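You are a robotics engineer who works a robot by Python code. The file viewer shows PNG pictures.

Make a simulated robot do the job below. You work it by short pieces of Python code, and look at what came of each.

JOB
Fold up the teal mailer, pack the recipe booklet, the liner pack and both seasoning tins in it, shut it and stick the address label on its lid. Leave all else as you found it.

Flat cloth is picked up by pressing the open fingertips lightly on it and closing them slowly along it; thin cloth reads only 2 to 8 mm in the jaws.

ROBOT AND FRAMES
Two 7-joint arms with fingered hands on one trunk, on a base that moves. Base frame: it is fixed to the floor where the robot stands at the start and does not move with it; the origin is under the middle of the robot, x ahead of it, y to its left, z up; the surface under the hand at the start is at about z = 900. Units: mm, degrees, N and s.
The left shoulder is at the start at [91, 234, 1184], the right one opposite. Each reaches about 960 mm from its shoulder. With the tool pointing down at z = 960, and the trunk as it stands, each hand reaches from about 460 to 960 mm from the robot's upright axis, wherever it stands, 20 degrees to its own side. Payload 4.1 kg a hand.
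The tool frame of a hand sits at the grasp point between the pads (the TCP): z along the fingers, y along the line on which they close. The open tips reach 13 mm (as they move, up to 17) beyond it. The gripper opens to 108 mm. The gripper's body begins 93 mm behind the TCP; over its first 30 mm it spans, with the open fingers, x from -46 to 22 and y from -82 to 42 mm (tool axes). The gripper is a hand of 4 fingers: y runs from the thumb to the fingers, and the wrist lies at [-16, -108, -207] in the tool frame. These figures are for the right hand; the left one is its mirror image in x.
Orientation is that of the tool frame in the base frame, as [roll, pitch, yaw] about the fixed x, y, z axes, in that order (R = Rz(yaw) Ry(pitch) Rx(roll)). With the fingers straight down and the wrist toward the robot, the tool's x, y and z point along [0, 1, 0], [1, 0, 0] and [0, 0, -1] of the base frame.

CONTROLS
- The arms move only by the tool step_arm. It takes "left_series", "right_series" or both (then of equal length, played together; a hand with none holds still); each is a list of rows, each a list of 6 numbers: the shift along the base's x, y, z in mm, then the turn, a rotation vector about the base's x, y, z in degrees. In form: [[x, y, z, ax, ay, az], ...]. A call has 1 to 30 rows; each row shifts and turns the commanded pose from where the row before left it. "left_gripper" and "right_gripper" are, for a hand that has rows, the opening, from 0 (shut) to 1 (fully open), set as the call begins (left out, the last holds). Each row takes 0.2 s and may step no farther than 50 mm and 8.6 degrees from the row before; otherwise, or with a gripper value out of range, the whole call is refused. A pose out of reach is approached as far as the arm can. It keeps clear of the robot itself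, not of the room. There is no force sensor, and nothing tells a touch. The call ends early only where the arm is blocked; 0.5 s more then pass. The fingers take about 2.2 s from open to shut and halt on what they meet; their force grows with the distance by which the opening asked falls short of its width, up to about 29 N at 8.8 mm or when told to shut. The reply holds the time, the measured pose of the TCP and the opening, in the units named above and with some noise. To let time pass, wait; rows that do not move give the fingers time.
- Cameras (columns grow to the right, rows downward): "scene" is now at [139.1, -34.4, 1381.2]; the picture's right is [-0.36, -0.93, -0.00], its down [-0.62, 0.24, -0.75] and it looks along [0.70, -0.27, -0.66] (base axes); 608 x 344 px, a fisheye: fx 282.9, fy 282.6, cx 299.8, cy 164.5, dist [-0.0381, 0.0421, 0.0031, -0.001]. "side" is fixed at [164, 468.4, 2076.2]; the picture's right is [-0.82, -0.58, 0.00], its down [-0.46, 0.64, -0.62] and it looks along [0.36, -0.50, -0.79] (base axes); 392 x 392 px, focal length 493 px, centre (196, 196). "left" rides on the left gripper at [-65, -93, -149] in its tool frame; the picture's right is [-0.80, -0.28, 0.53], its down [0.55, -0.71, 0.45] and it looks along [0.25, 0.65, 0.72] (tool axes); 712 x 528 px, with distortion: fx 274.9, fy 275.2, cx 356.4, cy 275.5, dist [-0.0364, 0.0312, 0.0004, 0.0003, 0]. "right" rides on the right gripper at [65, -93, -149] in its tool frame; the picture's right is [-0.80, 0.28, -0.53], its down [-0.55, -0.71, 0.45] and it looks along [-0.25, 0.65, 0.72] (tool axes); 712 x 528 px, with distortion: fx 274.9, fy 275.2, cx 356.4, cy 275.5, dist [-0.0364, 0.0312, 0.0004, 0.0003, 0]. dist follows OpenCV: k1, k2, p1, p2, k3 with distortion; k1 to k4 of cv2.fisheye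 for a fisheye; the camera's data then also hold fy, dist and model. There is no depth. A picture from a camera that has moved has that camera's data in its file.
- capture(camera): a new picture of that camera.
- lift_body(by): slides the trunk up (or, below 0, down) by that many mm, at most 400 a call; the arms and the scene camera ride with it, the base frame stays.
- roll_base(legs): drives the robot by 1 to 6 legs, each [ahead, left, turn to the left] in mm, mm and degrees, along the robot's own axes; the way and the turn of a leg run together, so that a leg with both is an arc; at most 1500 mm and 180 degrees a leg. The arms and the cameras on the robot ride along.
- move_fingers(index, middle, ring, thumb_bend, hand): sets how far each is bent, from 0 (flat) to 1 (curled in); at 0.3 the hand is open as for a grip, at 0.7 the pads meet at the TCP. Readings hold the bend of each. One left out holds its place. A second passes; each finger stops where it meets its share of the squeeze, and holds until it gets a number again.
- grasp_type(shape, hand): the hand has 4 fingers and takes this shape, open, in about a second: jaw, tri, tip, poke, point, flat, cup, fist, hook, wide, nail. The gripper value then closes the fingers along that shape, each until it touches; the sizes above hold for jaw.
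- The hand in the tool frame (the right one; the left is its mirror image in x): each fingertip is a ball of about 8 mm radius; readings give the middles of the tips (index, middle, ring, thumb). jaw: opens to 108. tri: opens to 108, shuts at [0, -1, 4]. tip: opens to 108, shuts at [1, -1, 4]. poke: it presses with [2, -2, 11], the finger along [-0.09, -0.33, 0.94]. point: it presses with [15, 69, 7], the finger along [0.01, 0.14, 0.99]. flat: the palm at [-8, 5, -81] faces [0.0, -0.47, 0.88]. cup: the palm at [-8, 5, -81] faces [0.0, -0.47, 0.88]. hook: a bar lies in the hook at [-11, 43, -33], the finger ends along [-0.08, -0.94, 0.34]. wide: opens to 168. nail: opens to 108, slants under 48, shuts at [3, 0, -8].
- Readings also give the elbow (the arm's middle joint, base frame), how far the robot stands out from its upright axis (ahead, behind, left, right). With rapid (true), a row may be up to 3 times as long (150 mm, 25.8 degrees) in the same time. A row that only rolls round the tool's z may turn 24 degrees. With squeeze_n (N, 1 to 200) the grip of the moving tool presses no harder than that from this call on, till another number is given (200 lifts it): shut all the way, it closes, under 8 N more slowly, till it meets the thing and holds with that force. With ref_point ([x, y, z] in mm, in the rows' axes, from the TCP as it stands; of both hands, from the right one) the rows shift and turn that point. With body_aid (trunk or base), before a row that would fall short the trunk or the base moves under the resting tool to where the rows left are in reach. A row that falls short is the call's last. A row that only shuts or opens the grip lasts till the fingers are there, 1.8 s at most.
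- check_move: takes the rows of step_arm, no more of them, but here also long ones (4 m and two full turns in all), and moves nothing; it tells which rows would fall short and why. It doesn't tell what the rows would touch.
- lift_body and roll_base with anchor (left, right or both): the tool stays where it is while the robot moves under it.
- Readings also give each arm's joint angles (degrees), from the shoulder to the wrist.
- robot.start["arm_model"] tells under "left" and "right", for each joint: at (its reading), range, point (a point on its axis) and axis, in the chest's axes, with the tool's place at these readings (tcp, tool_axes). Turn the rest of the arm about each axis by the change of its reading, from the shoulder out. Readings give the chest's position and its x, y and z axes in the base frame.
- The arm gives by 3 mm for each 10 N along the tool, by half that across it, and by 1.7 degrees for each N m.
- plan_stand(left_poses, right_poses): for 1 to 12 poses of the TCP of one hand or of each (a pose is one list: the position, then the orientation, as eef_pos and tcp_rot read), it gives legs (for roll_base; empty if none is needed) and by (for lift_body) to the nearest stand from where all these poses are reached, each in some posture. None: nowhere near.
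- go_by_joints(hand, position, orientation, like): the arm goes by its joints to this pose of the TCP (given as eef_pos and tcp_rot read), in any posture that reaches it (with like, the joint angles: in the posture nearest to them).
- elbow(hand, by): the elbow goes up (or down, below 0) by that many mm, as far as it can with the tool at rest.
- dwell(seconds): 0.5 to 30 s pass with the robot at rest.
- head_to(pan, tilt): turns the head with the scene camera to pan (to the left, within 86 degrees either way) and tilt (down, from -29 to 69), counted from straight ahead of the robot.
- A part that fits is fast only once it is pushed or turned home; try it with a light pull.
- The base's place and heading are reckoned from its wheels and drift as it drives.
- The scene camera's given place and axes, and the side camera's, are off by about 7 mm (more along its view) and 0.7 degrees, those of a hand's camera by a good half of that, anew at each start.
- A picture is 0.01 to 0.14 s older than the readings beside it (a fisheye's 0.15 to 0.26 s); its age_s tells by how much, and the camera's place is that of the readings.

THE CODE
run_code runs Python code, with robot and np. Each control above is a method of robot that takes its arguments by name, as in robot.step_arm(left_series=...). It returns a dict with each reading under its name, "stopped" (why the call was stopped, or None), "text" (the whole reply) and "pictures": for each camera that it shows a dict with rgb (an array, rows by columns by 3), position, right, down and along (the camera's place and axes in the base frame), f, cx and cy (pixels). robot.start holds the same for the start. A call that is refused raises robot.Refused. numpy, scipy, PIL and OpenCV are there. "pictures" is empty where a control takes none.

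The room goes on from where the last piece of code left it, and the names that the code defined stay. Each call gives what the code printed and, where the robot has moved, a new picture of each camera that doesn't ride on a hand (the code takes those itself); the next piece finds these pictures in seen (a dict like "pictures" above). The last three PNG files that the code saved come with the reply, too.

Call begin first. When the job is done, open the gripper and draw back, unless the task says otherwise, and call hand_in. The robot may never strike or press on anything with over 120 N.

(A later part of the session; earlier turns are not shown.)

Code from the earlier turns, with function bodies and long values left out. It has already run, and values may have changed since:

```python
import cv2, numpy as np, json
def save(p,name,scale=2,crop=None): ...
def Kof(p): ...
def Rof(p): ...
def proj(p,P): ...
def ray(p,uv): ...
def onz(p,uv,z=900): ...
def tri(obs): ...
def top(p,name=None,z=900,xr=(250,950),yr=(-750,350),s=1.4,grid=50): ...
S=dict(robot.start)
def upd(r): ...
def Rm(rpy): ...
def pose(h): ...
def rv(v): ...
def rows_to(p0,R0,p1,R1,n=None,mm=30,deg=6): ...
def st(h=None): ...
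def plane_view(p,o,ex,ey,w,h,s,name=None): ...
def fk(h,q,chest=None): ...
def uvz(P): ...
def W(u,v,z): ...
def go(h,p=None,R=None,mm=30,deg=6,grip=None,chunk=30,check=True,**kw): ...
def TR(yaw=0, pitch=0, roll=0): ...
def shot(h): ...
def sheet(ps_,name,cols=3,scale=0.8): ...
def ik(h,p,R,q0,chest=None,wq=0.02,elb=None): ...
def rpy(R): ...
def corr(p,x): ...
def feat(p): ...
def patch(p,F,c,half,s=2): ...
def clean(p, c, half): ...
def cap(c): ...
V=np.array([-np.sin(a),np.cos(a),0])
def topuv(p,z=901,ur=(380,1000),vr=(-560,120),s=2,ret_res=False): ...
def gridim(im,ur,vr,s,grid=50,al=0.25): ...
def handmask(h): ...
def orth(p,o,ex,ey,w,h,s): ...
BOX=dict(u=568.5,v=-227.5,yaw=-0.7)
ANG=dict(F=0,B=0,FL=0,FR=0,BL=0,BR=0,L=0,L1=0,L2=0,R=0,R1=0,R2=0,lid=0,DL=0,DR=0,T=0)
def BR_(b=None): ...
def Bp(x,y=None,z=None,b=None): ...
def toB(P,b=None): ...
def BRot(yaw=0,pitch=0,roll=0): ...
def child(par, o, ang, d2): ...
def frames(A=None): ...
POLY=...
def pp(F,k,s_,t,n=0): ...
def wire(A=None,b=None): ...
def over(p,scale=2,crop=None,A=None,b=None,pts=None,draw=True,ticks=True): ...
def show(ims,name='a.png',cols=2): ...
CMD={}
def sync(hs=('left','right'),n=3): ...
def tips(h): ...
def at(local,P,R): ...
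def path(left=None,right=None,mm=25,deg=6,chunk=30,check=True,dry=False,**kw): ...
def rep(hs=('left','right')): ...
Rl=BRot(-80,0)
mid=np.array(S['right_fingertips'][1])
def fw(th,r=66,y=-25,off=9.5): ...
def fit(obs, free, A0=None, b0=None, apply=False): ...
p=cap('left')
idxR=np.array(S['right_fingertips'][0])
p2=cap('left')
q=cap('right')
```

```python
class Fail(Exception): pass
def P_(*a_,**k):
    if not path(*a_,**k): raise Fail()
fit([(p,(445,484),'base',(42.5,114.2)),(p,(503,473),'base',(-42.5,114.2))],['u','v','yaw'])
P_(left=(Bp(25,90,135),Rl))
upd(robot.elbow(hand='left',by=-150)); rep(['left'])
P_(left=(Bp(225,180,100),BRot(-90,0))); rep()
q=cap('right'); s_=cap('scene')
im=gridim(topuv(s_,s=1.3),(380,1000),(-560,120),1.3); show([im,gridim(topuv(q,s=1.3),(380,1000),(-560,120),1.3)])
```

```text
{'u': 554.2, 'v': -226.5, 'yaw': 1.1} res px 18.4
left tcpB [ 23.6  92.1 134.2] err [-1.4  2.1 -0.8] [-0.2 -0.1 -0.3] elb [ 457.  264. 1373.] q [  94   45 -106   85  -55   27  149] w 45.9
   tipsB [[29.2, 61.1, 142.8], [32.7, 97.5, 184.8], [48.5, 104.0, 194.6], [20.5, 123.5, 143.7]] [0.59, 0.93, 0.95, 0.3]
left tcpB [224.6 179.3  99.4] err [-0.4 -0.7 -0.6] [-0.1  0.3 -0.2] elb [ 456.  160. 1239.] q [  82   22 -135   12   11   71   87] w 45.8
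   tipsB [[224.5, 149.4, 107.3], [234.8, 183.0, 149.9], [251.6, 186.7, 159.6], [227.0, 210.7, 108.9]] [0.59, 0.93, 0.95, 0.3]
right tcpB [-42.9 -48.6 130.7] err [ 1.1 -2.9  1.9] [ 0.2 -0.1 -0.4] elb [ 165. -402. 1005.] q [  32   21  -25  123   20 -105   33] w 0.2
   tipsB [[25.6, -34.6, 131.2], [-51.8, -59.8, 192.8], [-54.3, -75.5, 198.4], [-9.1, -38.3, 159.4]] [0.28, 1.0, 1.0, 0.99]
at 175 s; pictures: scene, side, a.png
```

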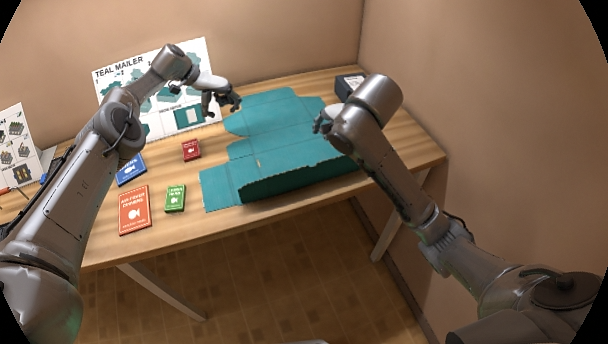

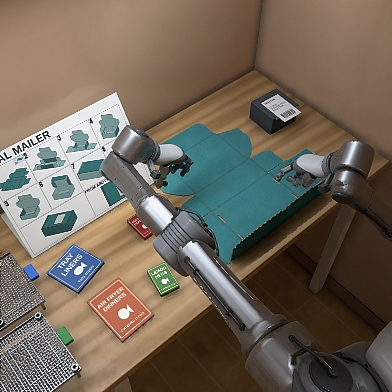

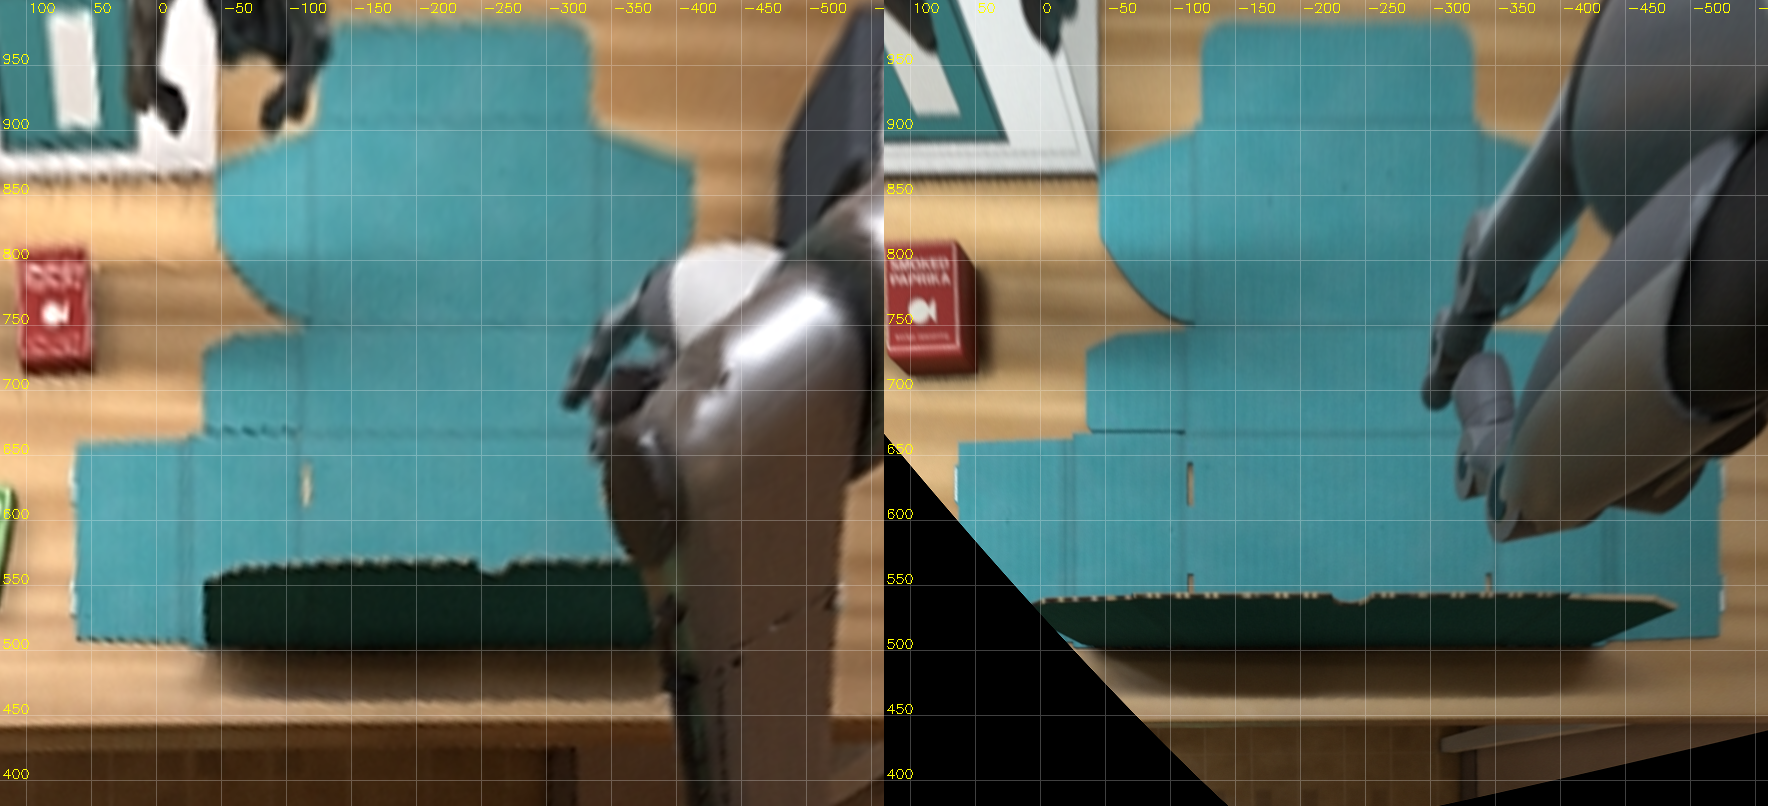

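```python
BOX.update(u=585.5,v=-229.5,yaw=0.0)
idxR=np.array(S['right_fingertips'][0]); print(idxR)
P_(left=(Bp(130,200,130),BRot(-80,0)))
upd(robot.elbow(hand='right',by=60))
Rr=BRot(0,0)
P_(right=[at(idxR,Bp(40,0,135),Rr),at(idxR,Bp(40,0,25),Rr)],chunk=6); rep(['right'])
P_(right=at(idxR,Bp(40,0,7),Rr),mm=5); upd(robot.dwell(seconds=0.5)); rep(['right'])
P_(right=at(idxR,Bp(-15,0,7),Rr),mm=8); rep(['right'])
q=cap('right'); s_=cap('scene'); p=cap('left')
show([gridim(topuv(p,s=1.1),(380,1000),(-560,120),1.1),gridim(topuv(q,s=1.1),(380,1000),(-560,120),1.1)])
```

```text
[14.5 68.4 -0.4]
right tcpB [-26.5 -17.7  26.2] err [ 1.9 -3.2  1.6] [0.2 0.  0. ] elb [ 174. -447. 1041.] q [ 37  30 -46 106  22 -80  47] w 0.2
   tipsB [[41.9, -3.2, 26.5], [-35.2, -28.9, 88.3], [-37.6, -44.6, 93.9], [7.2, -7.2, 54.9]] [0.28, 1.0, 1.0, 0.99]
right tcpB [-26.7 -16.8   9.1] err [ 1.7 -2.3  2.5] [ 0.2  0.  -0.1] elb [ 169. -444. 1032.] q [ 36  29 -46 105  20 -78  47] w 0.2
   tipsB [[41.7, -2.4, 9.4], [-35.5, -28.0, 71.2], [-37.9, -43.7, 76.8], [7.0, -6.4, 37.8]] [0.28, 1.0, 1.0, 0.99]
right tcpB [-81.7 -16.    9. ] err [ 1.7 -1.5  2.4] [ 0.2  0.  -0.1] elb [ 132. -454. 1017.] q [ 30  32 -46 115  18 -82  49] w 103.7
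   tipsB [[-13.2, -1.6, 9.3], [-90.4, -27.2, 71.1], [-92.8, -42.9, 76.7], [-47.9, -5.5, 37.7]] [0.28, 1.0, 1.0, 0.99]
at 184 s; pictures: scene, side, a.png
```

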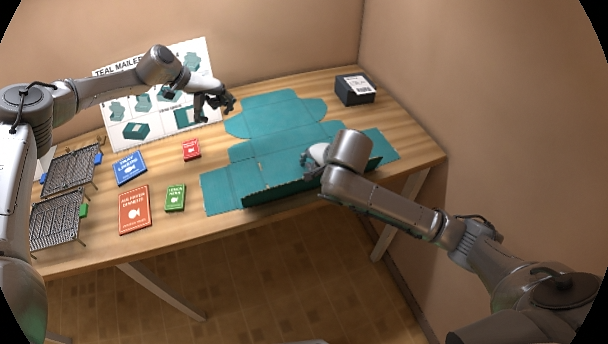

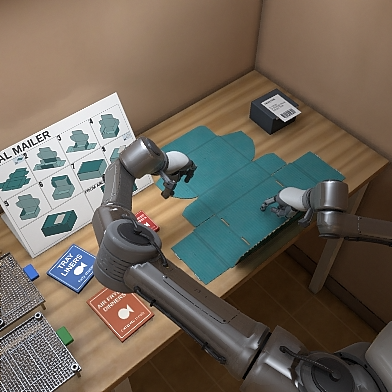

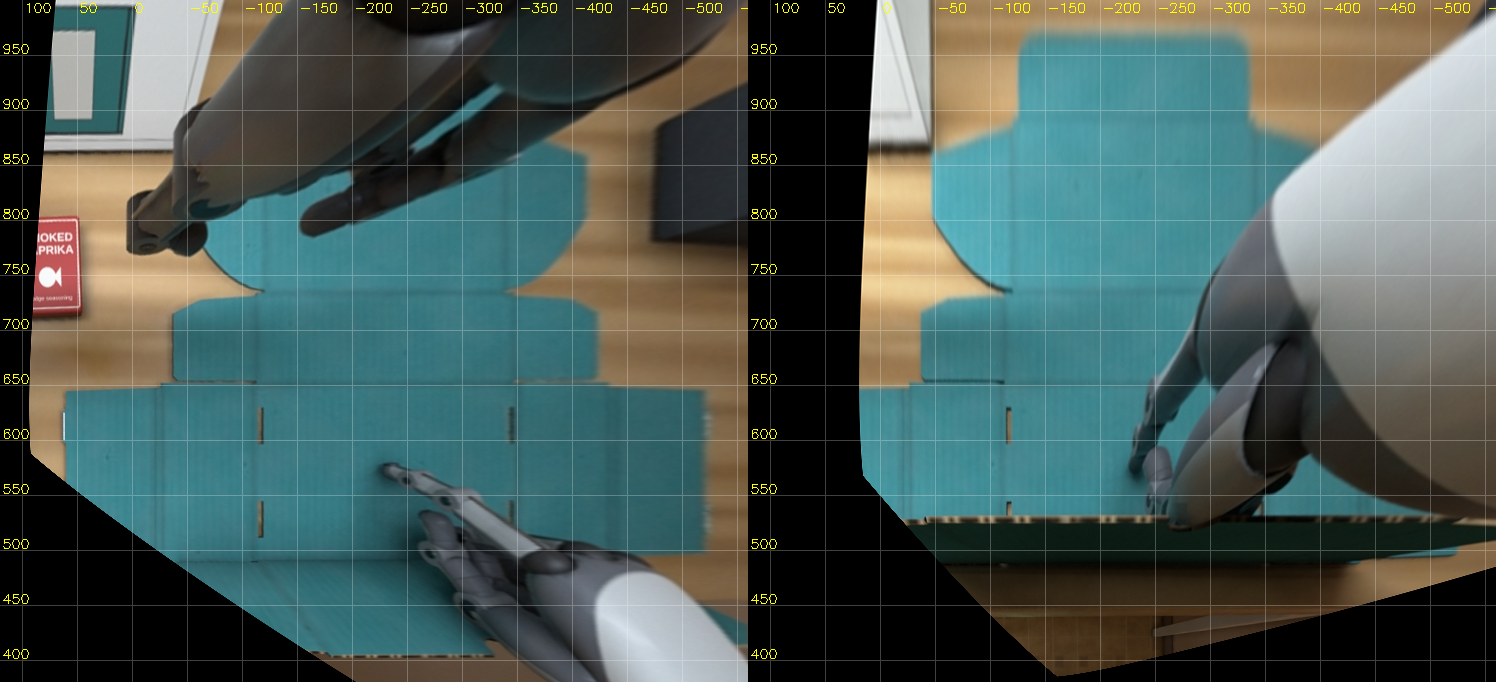

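```python
P_(right=at(idxR,Bp(-55,0,9),Rr),mm=8)
BOX.update(u=531.5)
P_(right=at(idxR,Bp(20,0,20),Rr),mm=10); P_(right=at(idxR,Bp(20,45,20),Rr),mm=15)
sync()
p=cap('left'); q=cap('right')
P_(left=(Bp(215,175,70),BRot(-80,0))); rep()
p2=cap('left')
show([gridim(topuv(p,s=1.1),(380,1000),(-560,120),1.1),over(p2,1.29)])
```

```text
left tcpB [216.5 176.   69. ] err [ 1.5  1.  -1. ] [-0.1  0.1  0.2] elb [ 463.  227. 1262.] q [  80   35 -105   39  -24   48  105] w 45.8
   tipsB [[221.7, 146.6, 76.9], [225.7, 181.4, 119.6], [241.5, 188.0, 129.3], [213.1, 207.3, 78.5]] [0.59, 0.93, 0.95, 0.3]
right tcpB [-47.   28.7  21.5] err [-0.5  0.2  1.1] [ 0. -0.  0.] elb [ 138. -437. 1007.] q [ 31  28 -50 119  14 -88  53] w 103.7
   tipsB [[21.4, 43.2, 21.8], [-55.7, 17.4, 83.6], [-58.1, 1.7, 89.2], [-13.2, 39.2, 50.2]] [0.28, 1.0, 1.0, 0.99]
at 191 s; pictures: scene, side, a.png
```

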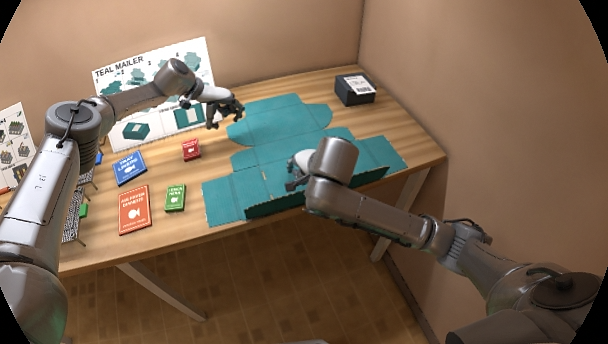

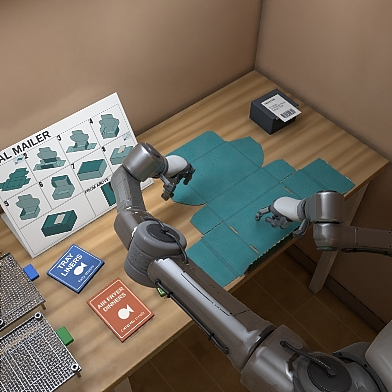

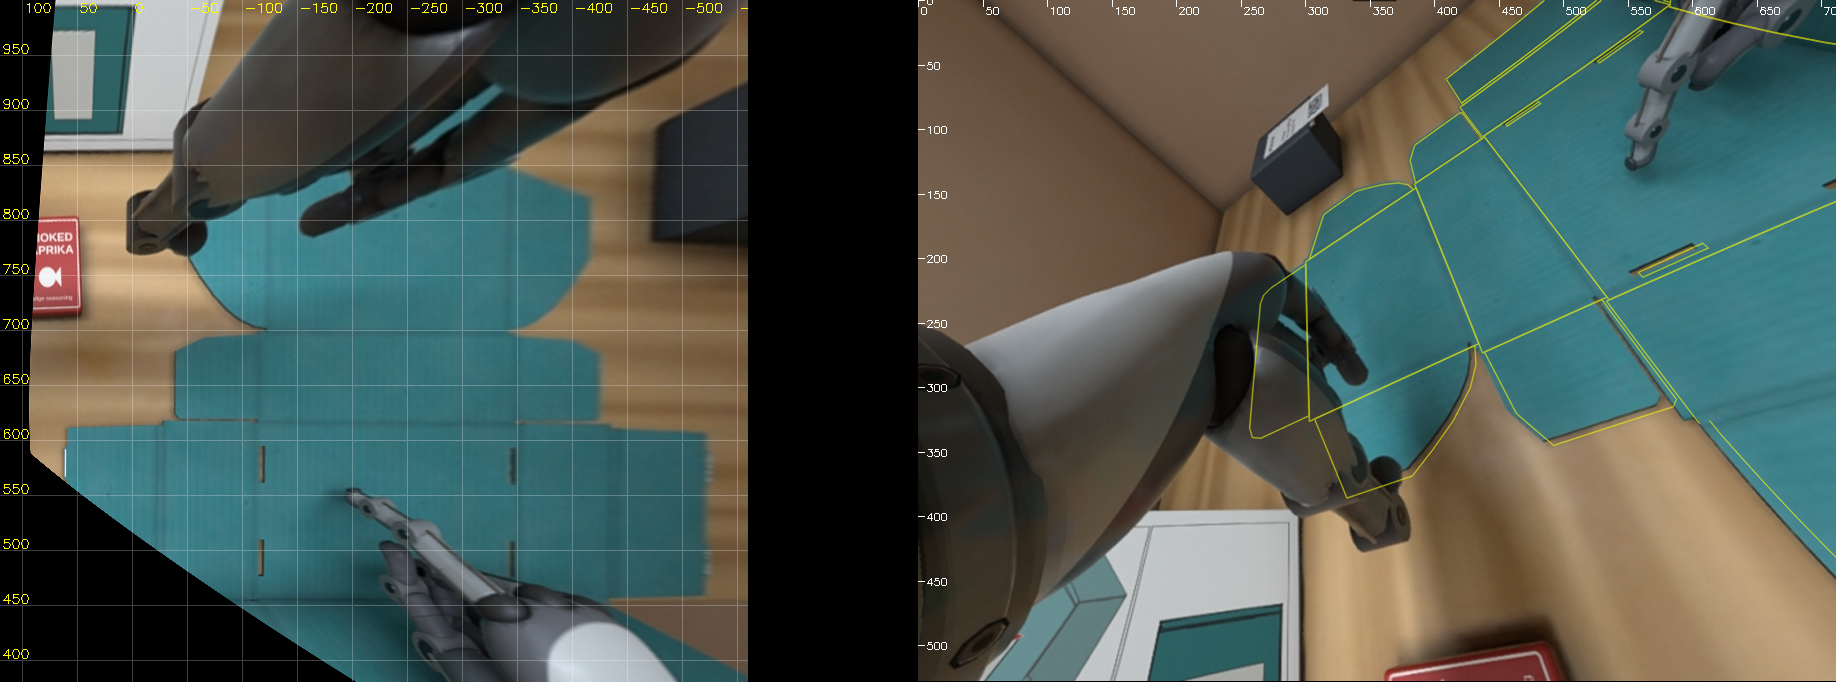

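```python
BOX.update(u=535.5,v=-231.5,yaw=-0.3)
Rr=BRot(0,0)
P_(right=at(idxR,Bp(20,45,2.5),Rr),mm=5); upd(robot.dwell(seconds=0.5)); rep(['right'])
thL=np.array(S['left_fingertips'][3]); Rl=BRot(-85,6)
P_(left=[at(thL,Bp(248,203,40),Rl),at(thL,Bp(248,203,16),Rl)],mm=15); rep(['left'])
for z in (11,9,7):
    P_(left=at(thL,Bp(248,203,z),Rl),check=False); upd(robot.dwell(seconds=0.5)); print(z,toB(tips('left')[3]).round(1),S['left_bend'])
p=cap('left'); q=cap('right')
show([over(p,3,(260,280,480,480)),over(q,3,(150,60,370,260))])
```

```text
right tcpB [-48.4  28.9   6.4] err [ 0.  -1.6  4.3] [-0.1 -1.3 -0.2] elb [ 133. -436. 1007.] q [ 30  28 -51 117  11 -85  54] w 0.0
   tipsB [[20.0, 43.2, 8.4], [-58.6, 17.8, 68.2], [-61.2, 2.0, 73.8], [-15.3, 39.3, 35.9]] [0.27, 1.0, 1.0, 0.99]
CHECK 6 ['left hand would fall short: row 3, 4, 6 (row 3: the arm is stretched; short by 12.0 mm and 2.0 degrees; the last pose is in reach with the trunk moved by -100.0 mm; with body_aid the robot looks for a place from which the rows are in reach)', 'left fingertips at the last pose, as now bent (base frame): [[742.0, -282.0, 920.0], [758.0, -246.0, 959.0], [776.0, -244.0, 968.0], [754.0, -223.0, 915.0]]']
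Traceback (most recent call last):
  File "code28", line 6, in <module>
    P_(left=[at(thL,Bp(248,203,40),Rl),at(thL,Bp(248,203,16),Rl)],mm=15); rep(['left'])
    ~~^^^^^^^^^^^^^^^^^^^^^^^^^^^^^^^^^^^^^^^^^^^^^^^^^^^^^^^^^^^^^^^^^^
  File "code25", line 4, in P_
    if not path(*a_,**k): raise Fail()
                          ^^^^^^^^^^^^
Fail
at 193 s; pictures: scene, side
```

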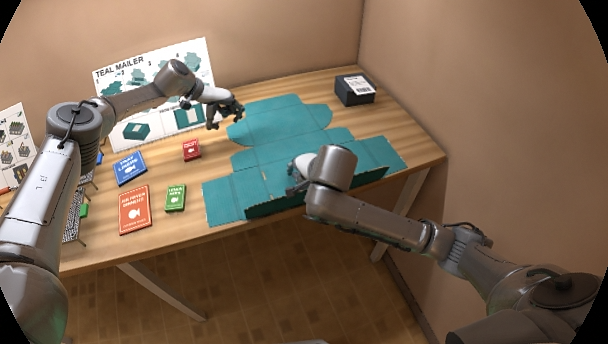

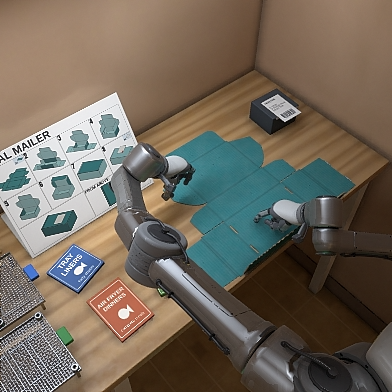

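```python
Rl=BRot(-58,6); e0=np.array([163+61,110.5+67.5]); nrm=np.array([-0.53,0.85])
def eP(d,z): return Bp(*(e0+nrm*d),z)
P_(left=[at(thL,eP(18,40),Rl),at(thL,eP(18,16),Rl)],mm=15); rep(['left'])
for z in (11,9,7):
    P_(left=at(thL,eP(18,z),Rl),check=False); upd(robot.dwell(seconds=0.5)); print(z,toB(tips('left')[3]).round(1),S['left_bend'])
p=cap('left'); q=cap('right')
show([over(p,3,(260,280,480,480)),over(q,3,(150,60,370,260))])
```

```text
left tcpB [230.2 163.    9.2] err [ 0.5 -1.8 -0.5] [-0.1  0.2  0. ] elb [ 460.  237. 1230.] q [  74   34 -105   44  -24   25  119] w 45.8
   tipsB [[245.5, 138.4, 20.1], [234.1, 175.9, 59.1], [245.8, 188.7, 68.4], [215.0, 191.5, 15.5]] [0.59, 0.93, 0.95, 0.3]
11 [215.1 192.5   8.2] [0.59, 0.93, 0.95, 0.3]
9 [215.7 192.    8.5] [0.59, 0.93, 0.95, 0.31]
7 [215.1 191.7   8.7] [0.59, 0.93, 0.95, 0.3]
at 198 s; pictures: scene, side, a.png
```

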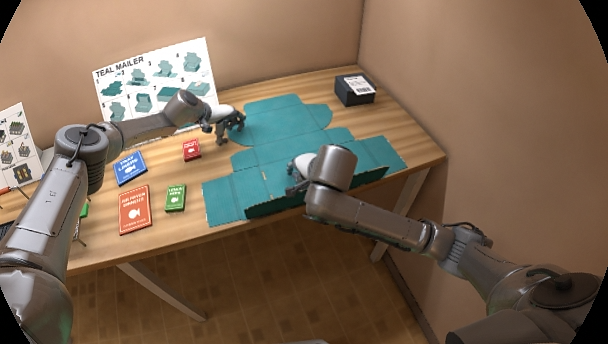

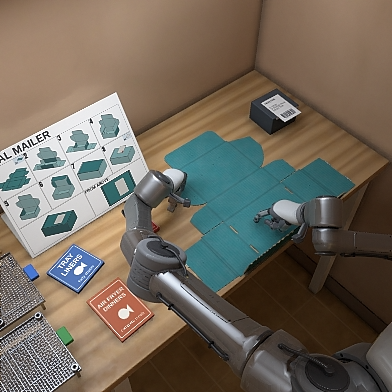

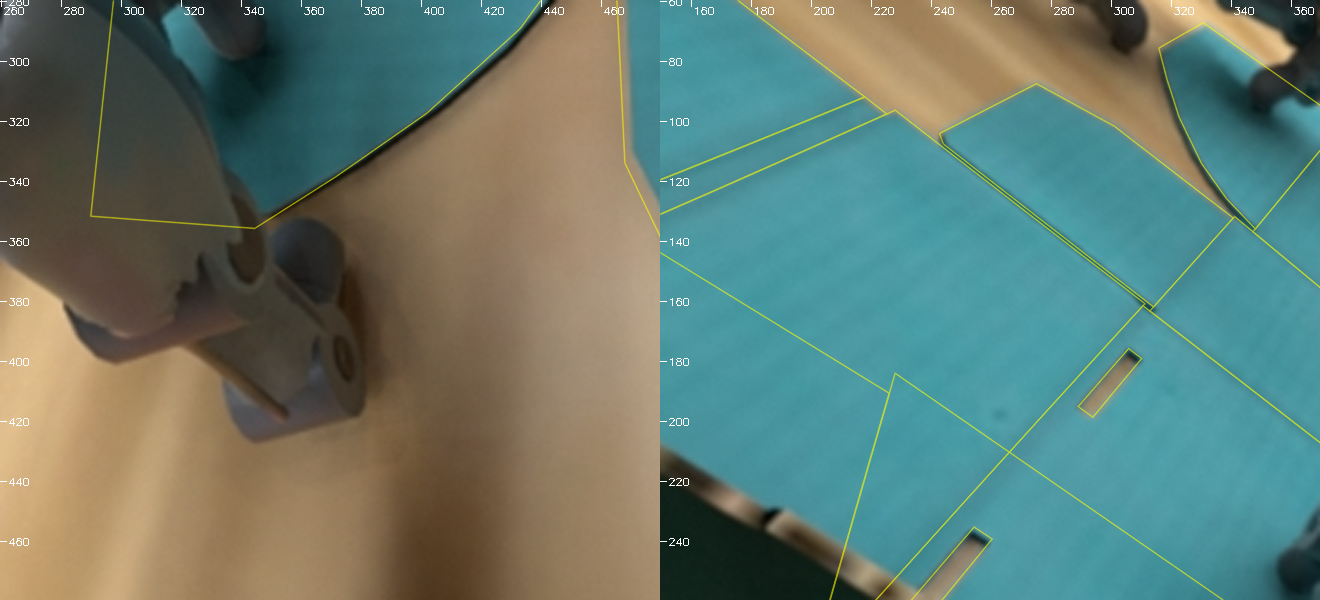

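```python
P_(left=at(thL,eP(0,7),Rl),mm=3,check=False); upd(robot.dwell(seconds=0.5)); rep(['left'])
p=cap('left'); q=cap('right')
P_(left=at(thL,eP(-10,7),Rl),mm=3,check=False); upd(robot.dwell(seconds=0.5)); rep(['left'])
p2=cap('left'); q2=cap('right')
show([over(p,2,(260,280,480,480)),over(q,3,(240,20,400,153)),over(p2,2,(260,280,480,480)),over(q2,3,(240,20,400,153))],cols=4)
```

```text
left tcpB [240.4 152.3   3.4] err [1.2 2.8 2.7] [0.2 0.5 0.1] elb [ 453.  206. 1213.] q [  74   29 -105   35  -22   29  118] w 46.1
   tipsB [[255.8, 127.8, 14.1], [244.5, 165.1, 53.3], [256.3, 177.9, 62.6], [225.7, 180.0, 9.6]] [0.59, 0.93, 0.95, 0.3]
left tcpB [246.3 142.4   3.1] err [1.8 1.4 2.4] [ 0.2  0.3 -0. ] elb [ 449.  189. 1204.] q [  73   26 -105   30  -21   31  116] w 46.0
   tipsB [[261.6, 117.8, 13.8], [250.3, 155.0, 53.1], [262.0, 167.8, 62.4], [230.7, 169.7, 9.1]] [0.59, 0.93, 0.95, 0.3]
at 202 s; pictures: scene, side, a.png
```

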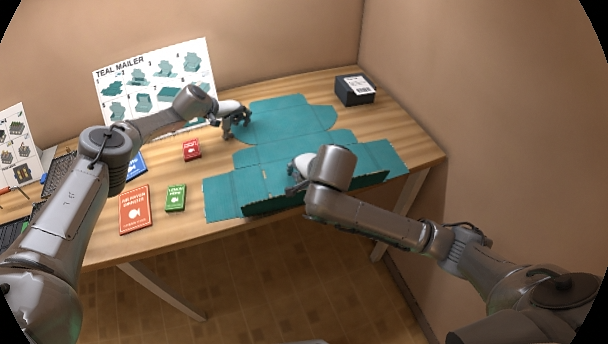

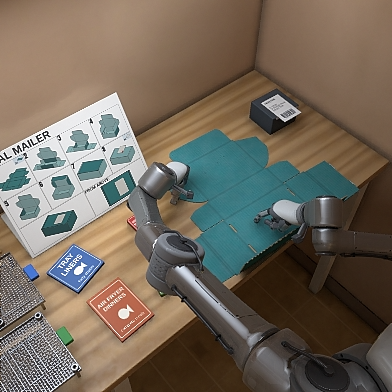

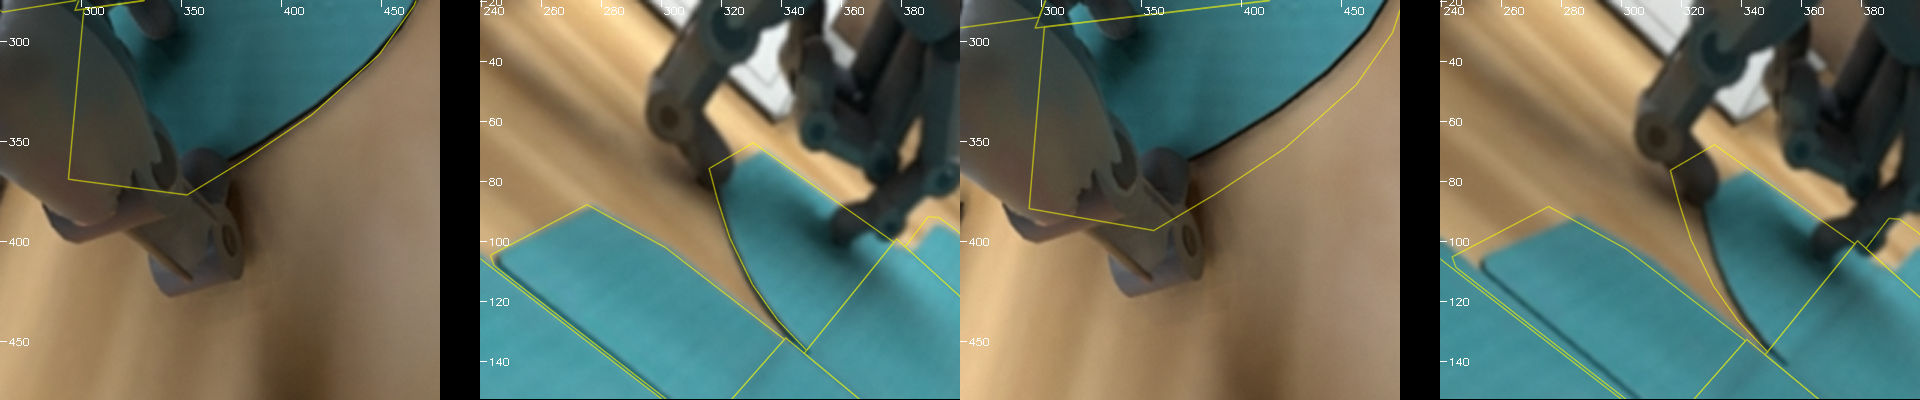

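```python
from scipy.optimize import minimize
from scipy.ndimage import map_coordinates
def autofit(pics,free=('u','v','yaw'),panels=('L','L2','R','R2','BL','BR','DL','DR','T'),slots=True,apply=True,scales=(8,4,1.5)):
    E=[]
    for k in panels:
        P=np.array(POLY[k],float); c=P.mean(0)
        for i in range(len(P)):
            A_,B_=P[i],P[(i+1)%len(P)]
            if A_[0]==0 and B_[0]==0: continue
            L=np.linalg.norm(B_-A_); n=np.array([B_[1]-A_[1],A_[0]-B_[0]])/L
            if n@(A_-c)<0: n=-n
            for s in np.arange(3,L-2,5): E.append((k,A_+(B_-A_)*s/L,n))
    if slots:
        for sx in(1,-1):
            for sy in(1,-1):
                for x in(30,36,42,48,55):
                    E.append(('base',np.array([sx*x,sy*112.]),np.array([0,sy*1.]))); E.append(('base',np.array([sx*x,sy*116.5]),np.array([0,-sy*1.])))
                for j in range(3):
                    E.append(('base',np.array([sx*26,sy*114.2]),np.array([sx*1.,0]))); E.append(('base',np.array([sx*59,sy*114.2]),np.array([-sx*1.,0])))
    ks=np.array([e[0] for e in E]); Q=np.array([e[1] for e in E]); N=np.array([e[2] for e in E])
    Fs=[np.clip((feat(p)-0.2)/0.22,0,1) for p in pics]
    A0=dict(ANG); b0=dict(BOX); x=np.array([b0[k] if k in b0 else A0[k] for k in free],float)
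    def unpack(x):
        A=dict(A0); b=dict(b0)
        for k,v_ in zip(free,x): (b if k in b else A)[k]=float(v_)
        return A,b
    for d in scales:
        Fb=[cv2.GaussianBlur(f_,(0,0),max(0.5,d*0.3)) for f_ in Fs]
        def cost(x):
            A,b=unpack(x); F=frames(A); c=0
            for sg in(1,-1):
                q=Q+sg*d*N; P=np.zeros((len(q),3))
                for k in set(ks): m=ks==k; O,e1,e2,n=F[k]; P[m]=O+q[m,:1]*e1+q[m,1:]*e2+0.5*n
                P=Bp(P,b=b)
                for p,f_ in zip(pics,Fb):
                    uv=proj(p,P); c-=sg*map_coordinates(f_,[uv[:,1],uv[:,0]],order=1,mode='nearest').sum()*(1 if p['hand'] in('left','right') else 0.4)
            return c
        x=minimize(cost,x,method='Nelder-Mead',options=dict(initial_simplex=np.vstack([x,x+np.diag([d*0.25 if k=='yaw' else d for k in free])]),xatol=0.05,fatol=0.02)).x
    A,b=unpack(x); print('autofit',dict(zip(free,x.round(1))))
    if apply: ANG.update(A); BOX.update(b)
    return A,b
P_(left=[at(thL,eP(10,14),Rl),at(thL,eP(20,60),Rl),(Bp(120,260,120),BRot(-70,12))]); 
upd(robot.grasp_type(shape='flat',hand='left')); print(S['left_fingertips'])
P_(right=at(idxR,Bp(20,45,20),Rr),mm=10)
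p=cap('left'); q=cap('right'); autofit([p,q,cap('side')]); 
Rr=BRot(0,0)
P_(right=at(idxR,Bp(20,0,20),Rr)); P_(right=at(idxR,Bp(-40,0,20),Rr),mm=8)
BOX['u']-=38
P_(right=[at(idxR,Bp(20,0,20),Rr),at(idxR,Bp(20,0,135),Rr)])
upd(robot.grasp_type(shape='jaw',hand='right'))
p=cap('left'); q=cap('right'); autofit([p,q,cap('side')]); rep(); show([over(p,1.1),over(q,1.1)])
```

```text
[[-12.2, 103.5, -26.0], [10.7, 107.6, -14.0], [35.4, 101.8, -22.1], [-13.5, 50.1, -26.6]]
autofit {'u': np.float64(530.8), 'v': np.float64(-232.3), 'yaw': np.float64(-3.8)}
autofit {'u': np.float64(496.7), 'v': np.float64(-229.9), 'yaw': np.float64(-4.3)}
left tcpB [142.1 269.3 118.6] err [ 1.6  0.4 -1.4] [-0.   0.1  0.2] elb [ 411.  410. 1312.] q [ 75  64 -97  85 -32  22 114] w 0.0
   tipsB [[170.6, 175.9, 166.3], [197.2, 176.7, 163.0], [214.4, 194.3, 166.4], [147.1, 222.5, 158.8]] [0.0, 0.0, 0.0, 0.7]
right tcpB [-54.4 -16.4 137.8] err [-2.4  1.2  3.2] [-0.2 -0.2 -0. ] elb [ 155. -465. 1043.] q [  35   33  -40  136   24 -107   56] w 104.0
   tipsB [[5.1, -7.0, 134.1], [1.6, -26.2, 133.3], [0.9, -44.2, 136.1], [-108.0, -22.3, 133.8]] [0.3, 0.34, 0.35, 0.25]
at 213 s; pictures: scene, side, a.png
```

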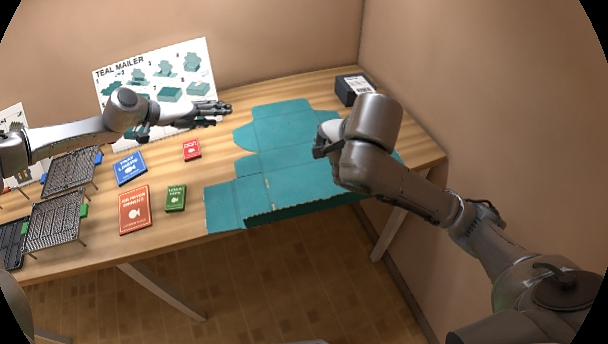

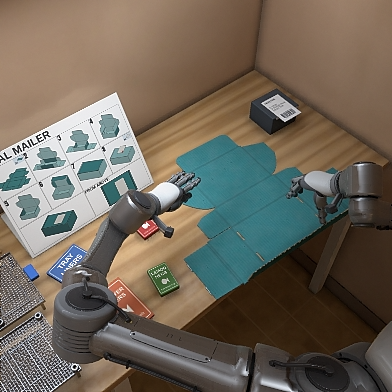

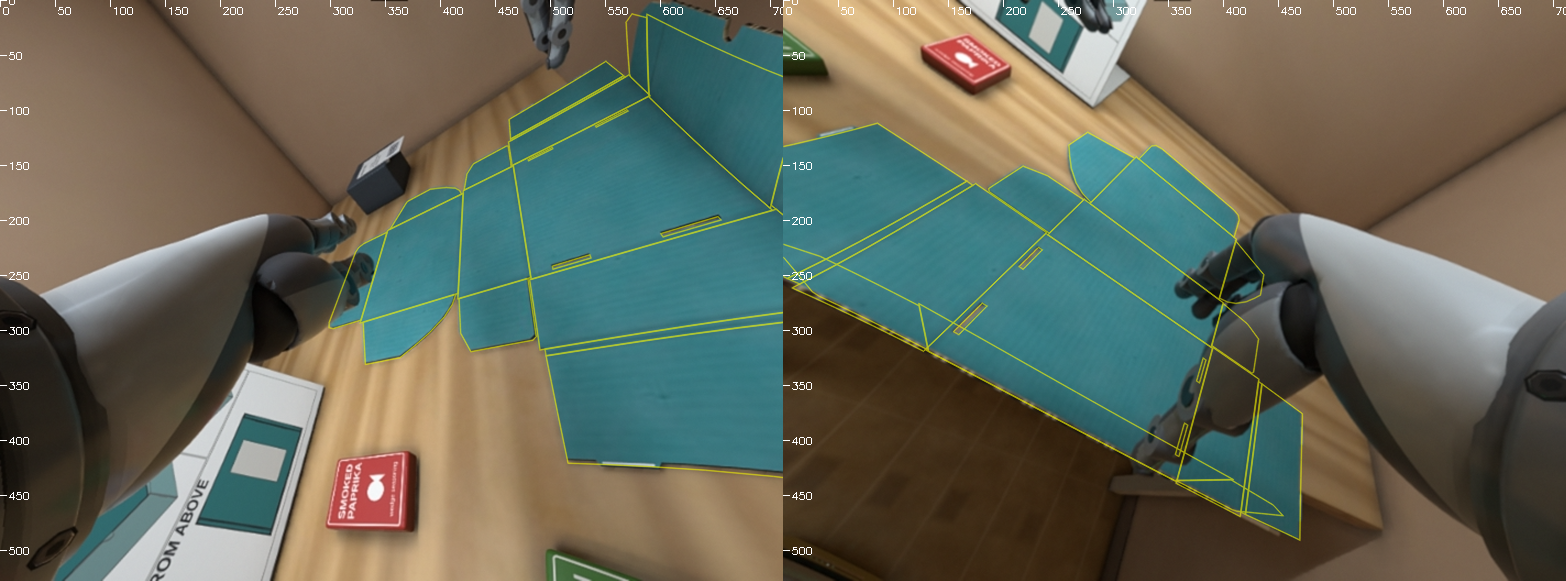

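```python
fit([(q,(217/1.1,375/1.1),'F',(84,-100),(84,100)),(p,(680/1.1,14/1.1),'F',(84,-100),(84,100))],['F'],apply=True)
Fm=frames(); gp=pp(Fm,'F',62,-25); print(gp)
Rr=BRot(0,90-ANG['F'])
P_(right=(Bp(gp+[-10,0,75]),Rr),chunk=4,right_gripper=0.6); rep(['right'])
P_(right=(Bp(gp),Rr),mm=15); rep(['right'])
p=cap('left'); q=cap('right'); show([over(p,1.1),over(q,1.1)])
```

```text
{'F': 81.0} res px 1.3
[-90.17243788  25.          61.24086826]
right tcpB [-101.2   24.9  137.7] err [-1.1 -0.1  1.5] [ 0.2 -0.2 -0. ] elb [ 146. -449. 1016.] q [  32   30  -52  144    6 -109   62] w 63.6
   tipsB [[-61.4, 32.5, 140.5], [-61.2, 14.8, 140.6], [-61.2, -3.6, 144.6], [-137.0, 21.7, 129.5]] [0.46, 0.46, 0.45, 0.47]
right tcpB [-90.   23.8  60.9] err [ 0.2 -1.2 -0.3] [ 0.3 -0.1 -0. ] elb [  98. -455.  997.] q [ 25  32 -56 136  -1 -95  62] w 64.3
   tipsB [[-50.1, 31.4, 63.6], [-50.0, 13.7, 63.7], [-49.9, -4.6, 67.7], [-130.0, 19.3, 51.3]] [0.46, 0.46, 0.46, 0.46]
at 216 s; pictures: scene, side, a.png
```

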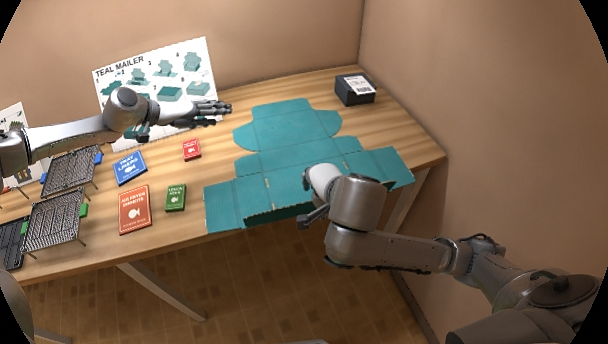

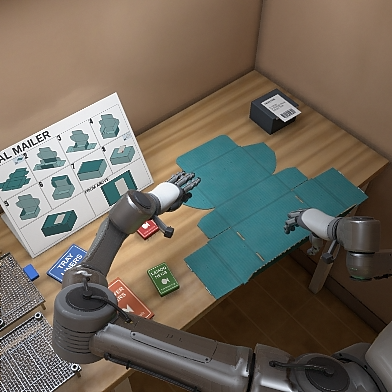

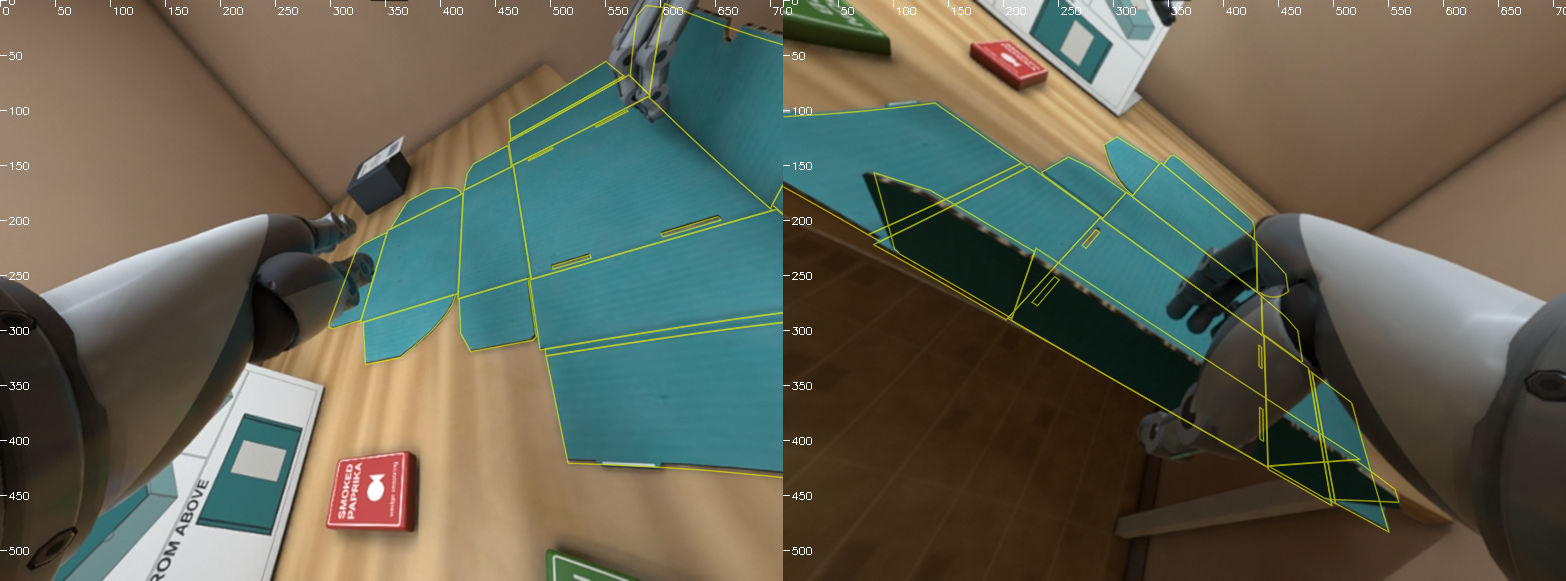

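```python
upd(robot.step_arm(right_series=[[0]*6],right_gripper=0.0,squeeze_n=12)); upd(robot.dwell(seconds=1)); rep(['right'])
G0=CMD['right']
def about(pose_,piv,axis,ang):
    R=rv(np.array(axis)*ang); return (piv+R@(pose_[0]-piv),R@pose_[1])
piv=W(446,-205,900)
P_(right=[about(G0,piv,V,-t) for t in (3,6,9,12,14)],mm=4,deg=2); upd(robot.dwell(seconds=0.5)); rep(['right'])
p=cap('left'); q=cap('right'); show([over(p,1.1),over(q,1.1)])
```

```text
right tcpB [-90.1  24.2  61.1] err [ 0.  -0.8 -0.1] [ 0.2 -0.2  0.1] elb [  97. -455. 1000.] q [ 25  32 -56 136  -1 -95  62] w 0.0
   tipsB [[-87.3, 32.5, 56.3], [-84.9, 15.0, 57.4], [-87.4, -3.7, 61.3], [-99.6, 25.2, 56.2]] [0.7, 0.71, 0.71, 0.68]
right tcpB [-106.    23.2   52.9] err [-2.1 -0.8  2.5] [ 0.   0.1 -0.1] elb [  38. -467.  983.] q [ 17  35 -62 135 -24 -82  67] w 0.0
   tipsB [[-100.6, 33.3, 49.6], [-101.4, 13.5, 50.5], [-103.5, -4.7, 53.4], [-114.1, 24.3, 46.0]] [0.7, 0.71, 0.71, 0.68]
at 223 s; pictures: scene, side, a.png
```

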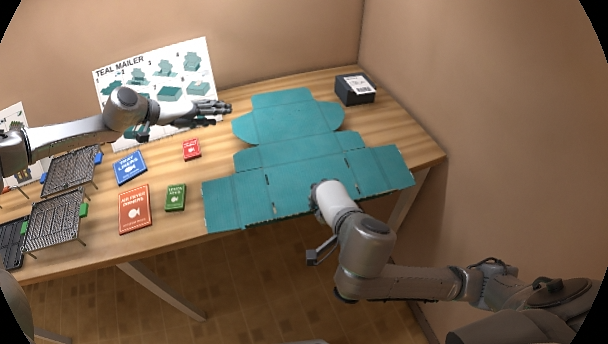

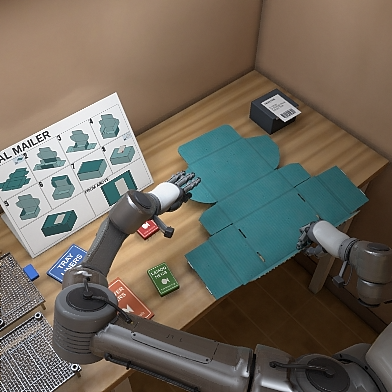

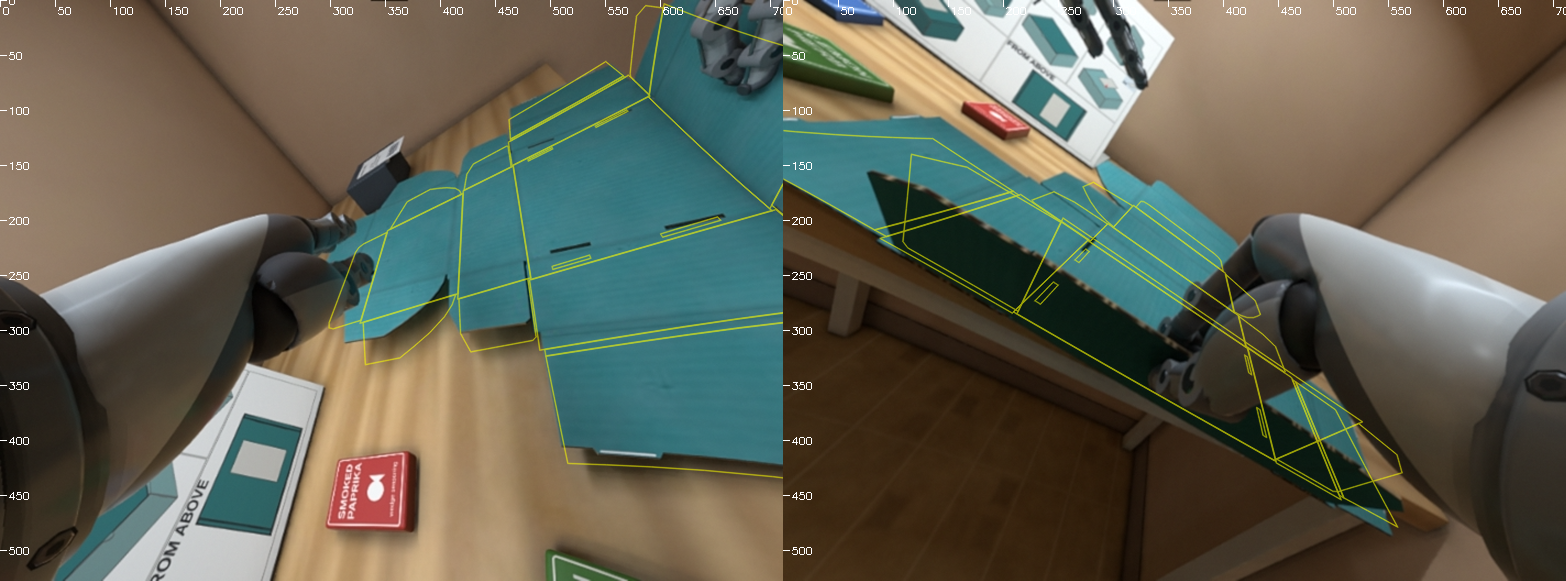

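```python
def onplane(p,uv,axis,val):
    d=ray(p,uv)[0]@BR_(); o=toB(p['position']); t=(val-o[axis])/d[axis]; return (o+t*d).round(1)
print(onplane(p,(345/1.1,343/1.1),1,184.5),onplane(p,(386/1.1,335/1.1),1,184.5))
P_(right=[about(G0,piv,V,-t) for t in (16,18,20)],mm=4,deg=2); upd(robot.dwell(seconds=0.5)); rep(['right'])
p=cap('left'); q=cap('right'); show([over(p,2.5,(280,140,520,340),draw=False),over(q,2.5,(200,60,440,260),draw=False)])
```

```text
[277.7 184.5  48.7] [220.5 184.5  44.5]
right tcpB [-109.8   23.7   47.4] err [-0.9  0.1  2.6] [ 0.1  0.1 -0.1] elb [   5. -468.  977.] q [ 13  36 -63 132 -33 -75  70] w 0.0
   tipsB [[-104.3, 33.4, 44.6], [-104.9, 14.1, 45.4], [-107.3, -4.2, 47.9], [-117.1, 24.9, 39.7]] [0.7, 0.71, 0.71, 0.68]
at 225 s; pictures: scene, side, a.png
```

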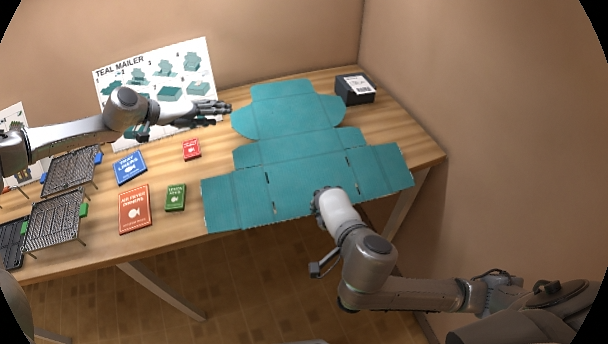

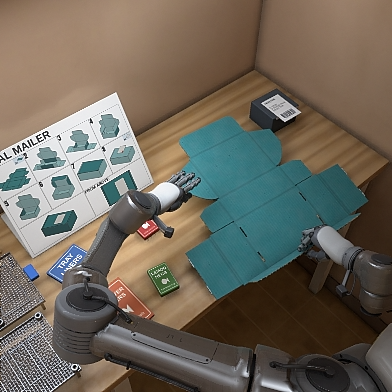

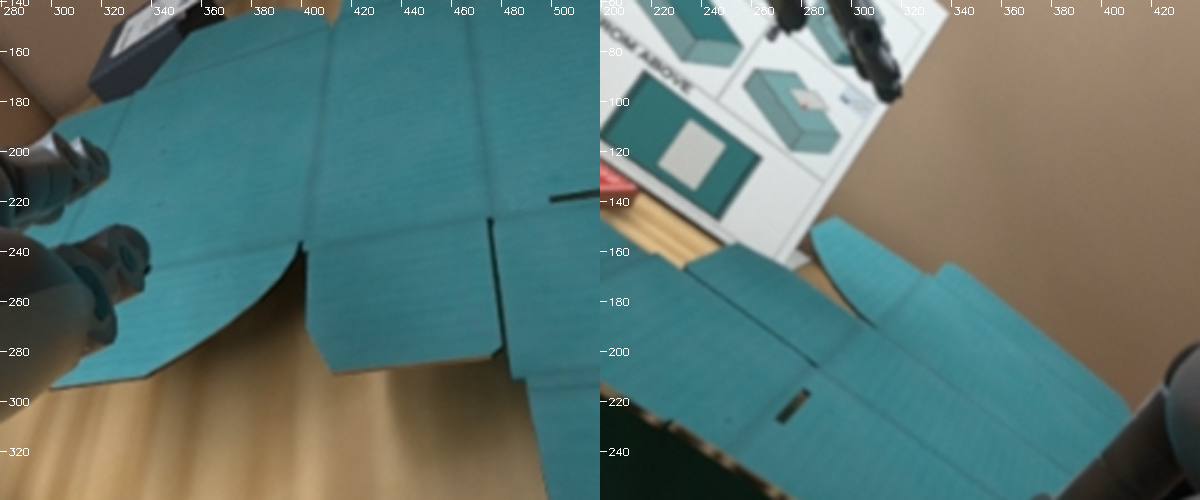

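```python
print(onplane(p,(280+146/2.5,140+376/2.5),1,184.5))
midL=np.array(S['left_fingertips'][1]); print(S['left_fingertips'])
Rl=BRot(-78,18)
P_(left=[at(midL,Bp(215,215,150),Rl),at(midL,Bp(235,210,90),Rl),at(midL,Bp(235,208,42),Rl)],mm=20); rep(['left'])
P_(left=[at(midL,Bp(245,160,40),Rl),at(midL,Bp(248,135,52),BRot(-78,26))],mm=12); rep(['left'])
p=cap('left'); q=cap('right'); show([over(p,1.2,(100,50,600,450),draw=False),over(q,2.4,(200,60,440,260),draw=False)])
```

```text
[216.8 184.5  72.7]
[[-12.3, 104.6, -26.5], [12.3, 113.9, -21.2], [35.2, 105.8, -26.4], [-14.7, 52.1, -30.0]]
left tcpB [203.6 303.5 -14.4] err [ 1.8 -1.5 -1. ] [0.2 0.1 0.2] elb [ 418.  336. 1168.] q [ 58  45 -84  44 -17  50  77] w 0.0
   tipsB [[211.0, 211.5, 42.8], [237.2, 206.5, 40.6], [257.7, 220.4, 43.0], [197.9, 260.9, 30.1]] [0.0, 0.0, 0.0, 0.7]
left tcpB [217.9 222.1 -18.1] err [ 1.3 -1.4 -1.1] [0.2 0.5 0.1] elb [ 420.  271. 1136.] q [ 57  34 -80  34 -12  52  72] w 0.0
   tipsB [[223.7, 139.0, 51.5], [250.0, 133.7, 50.6], [270.4, 147.8, 51.6], [211.0, 186.1, 31.8]] [0.0, 0.0, 0.0, 0.7]
at 230 s; pictures: scene, side, a.png
```

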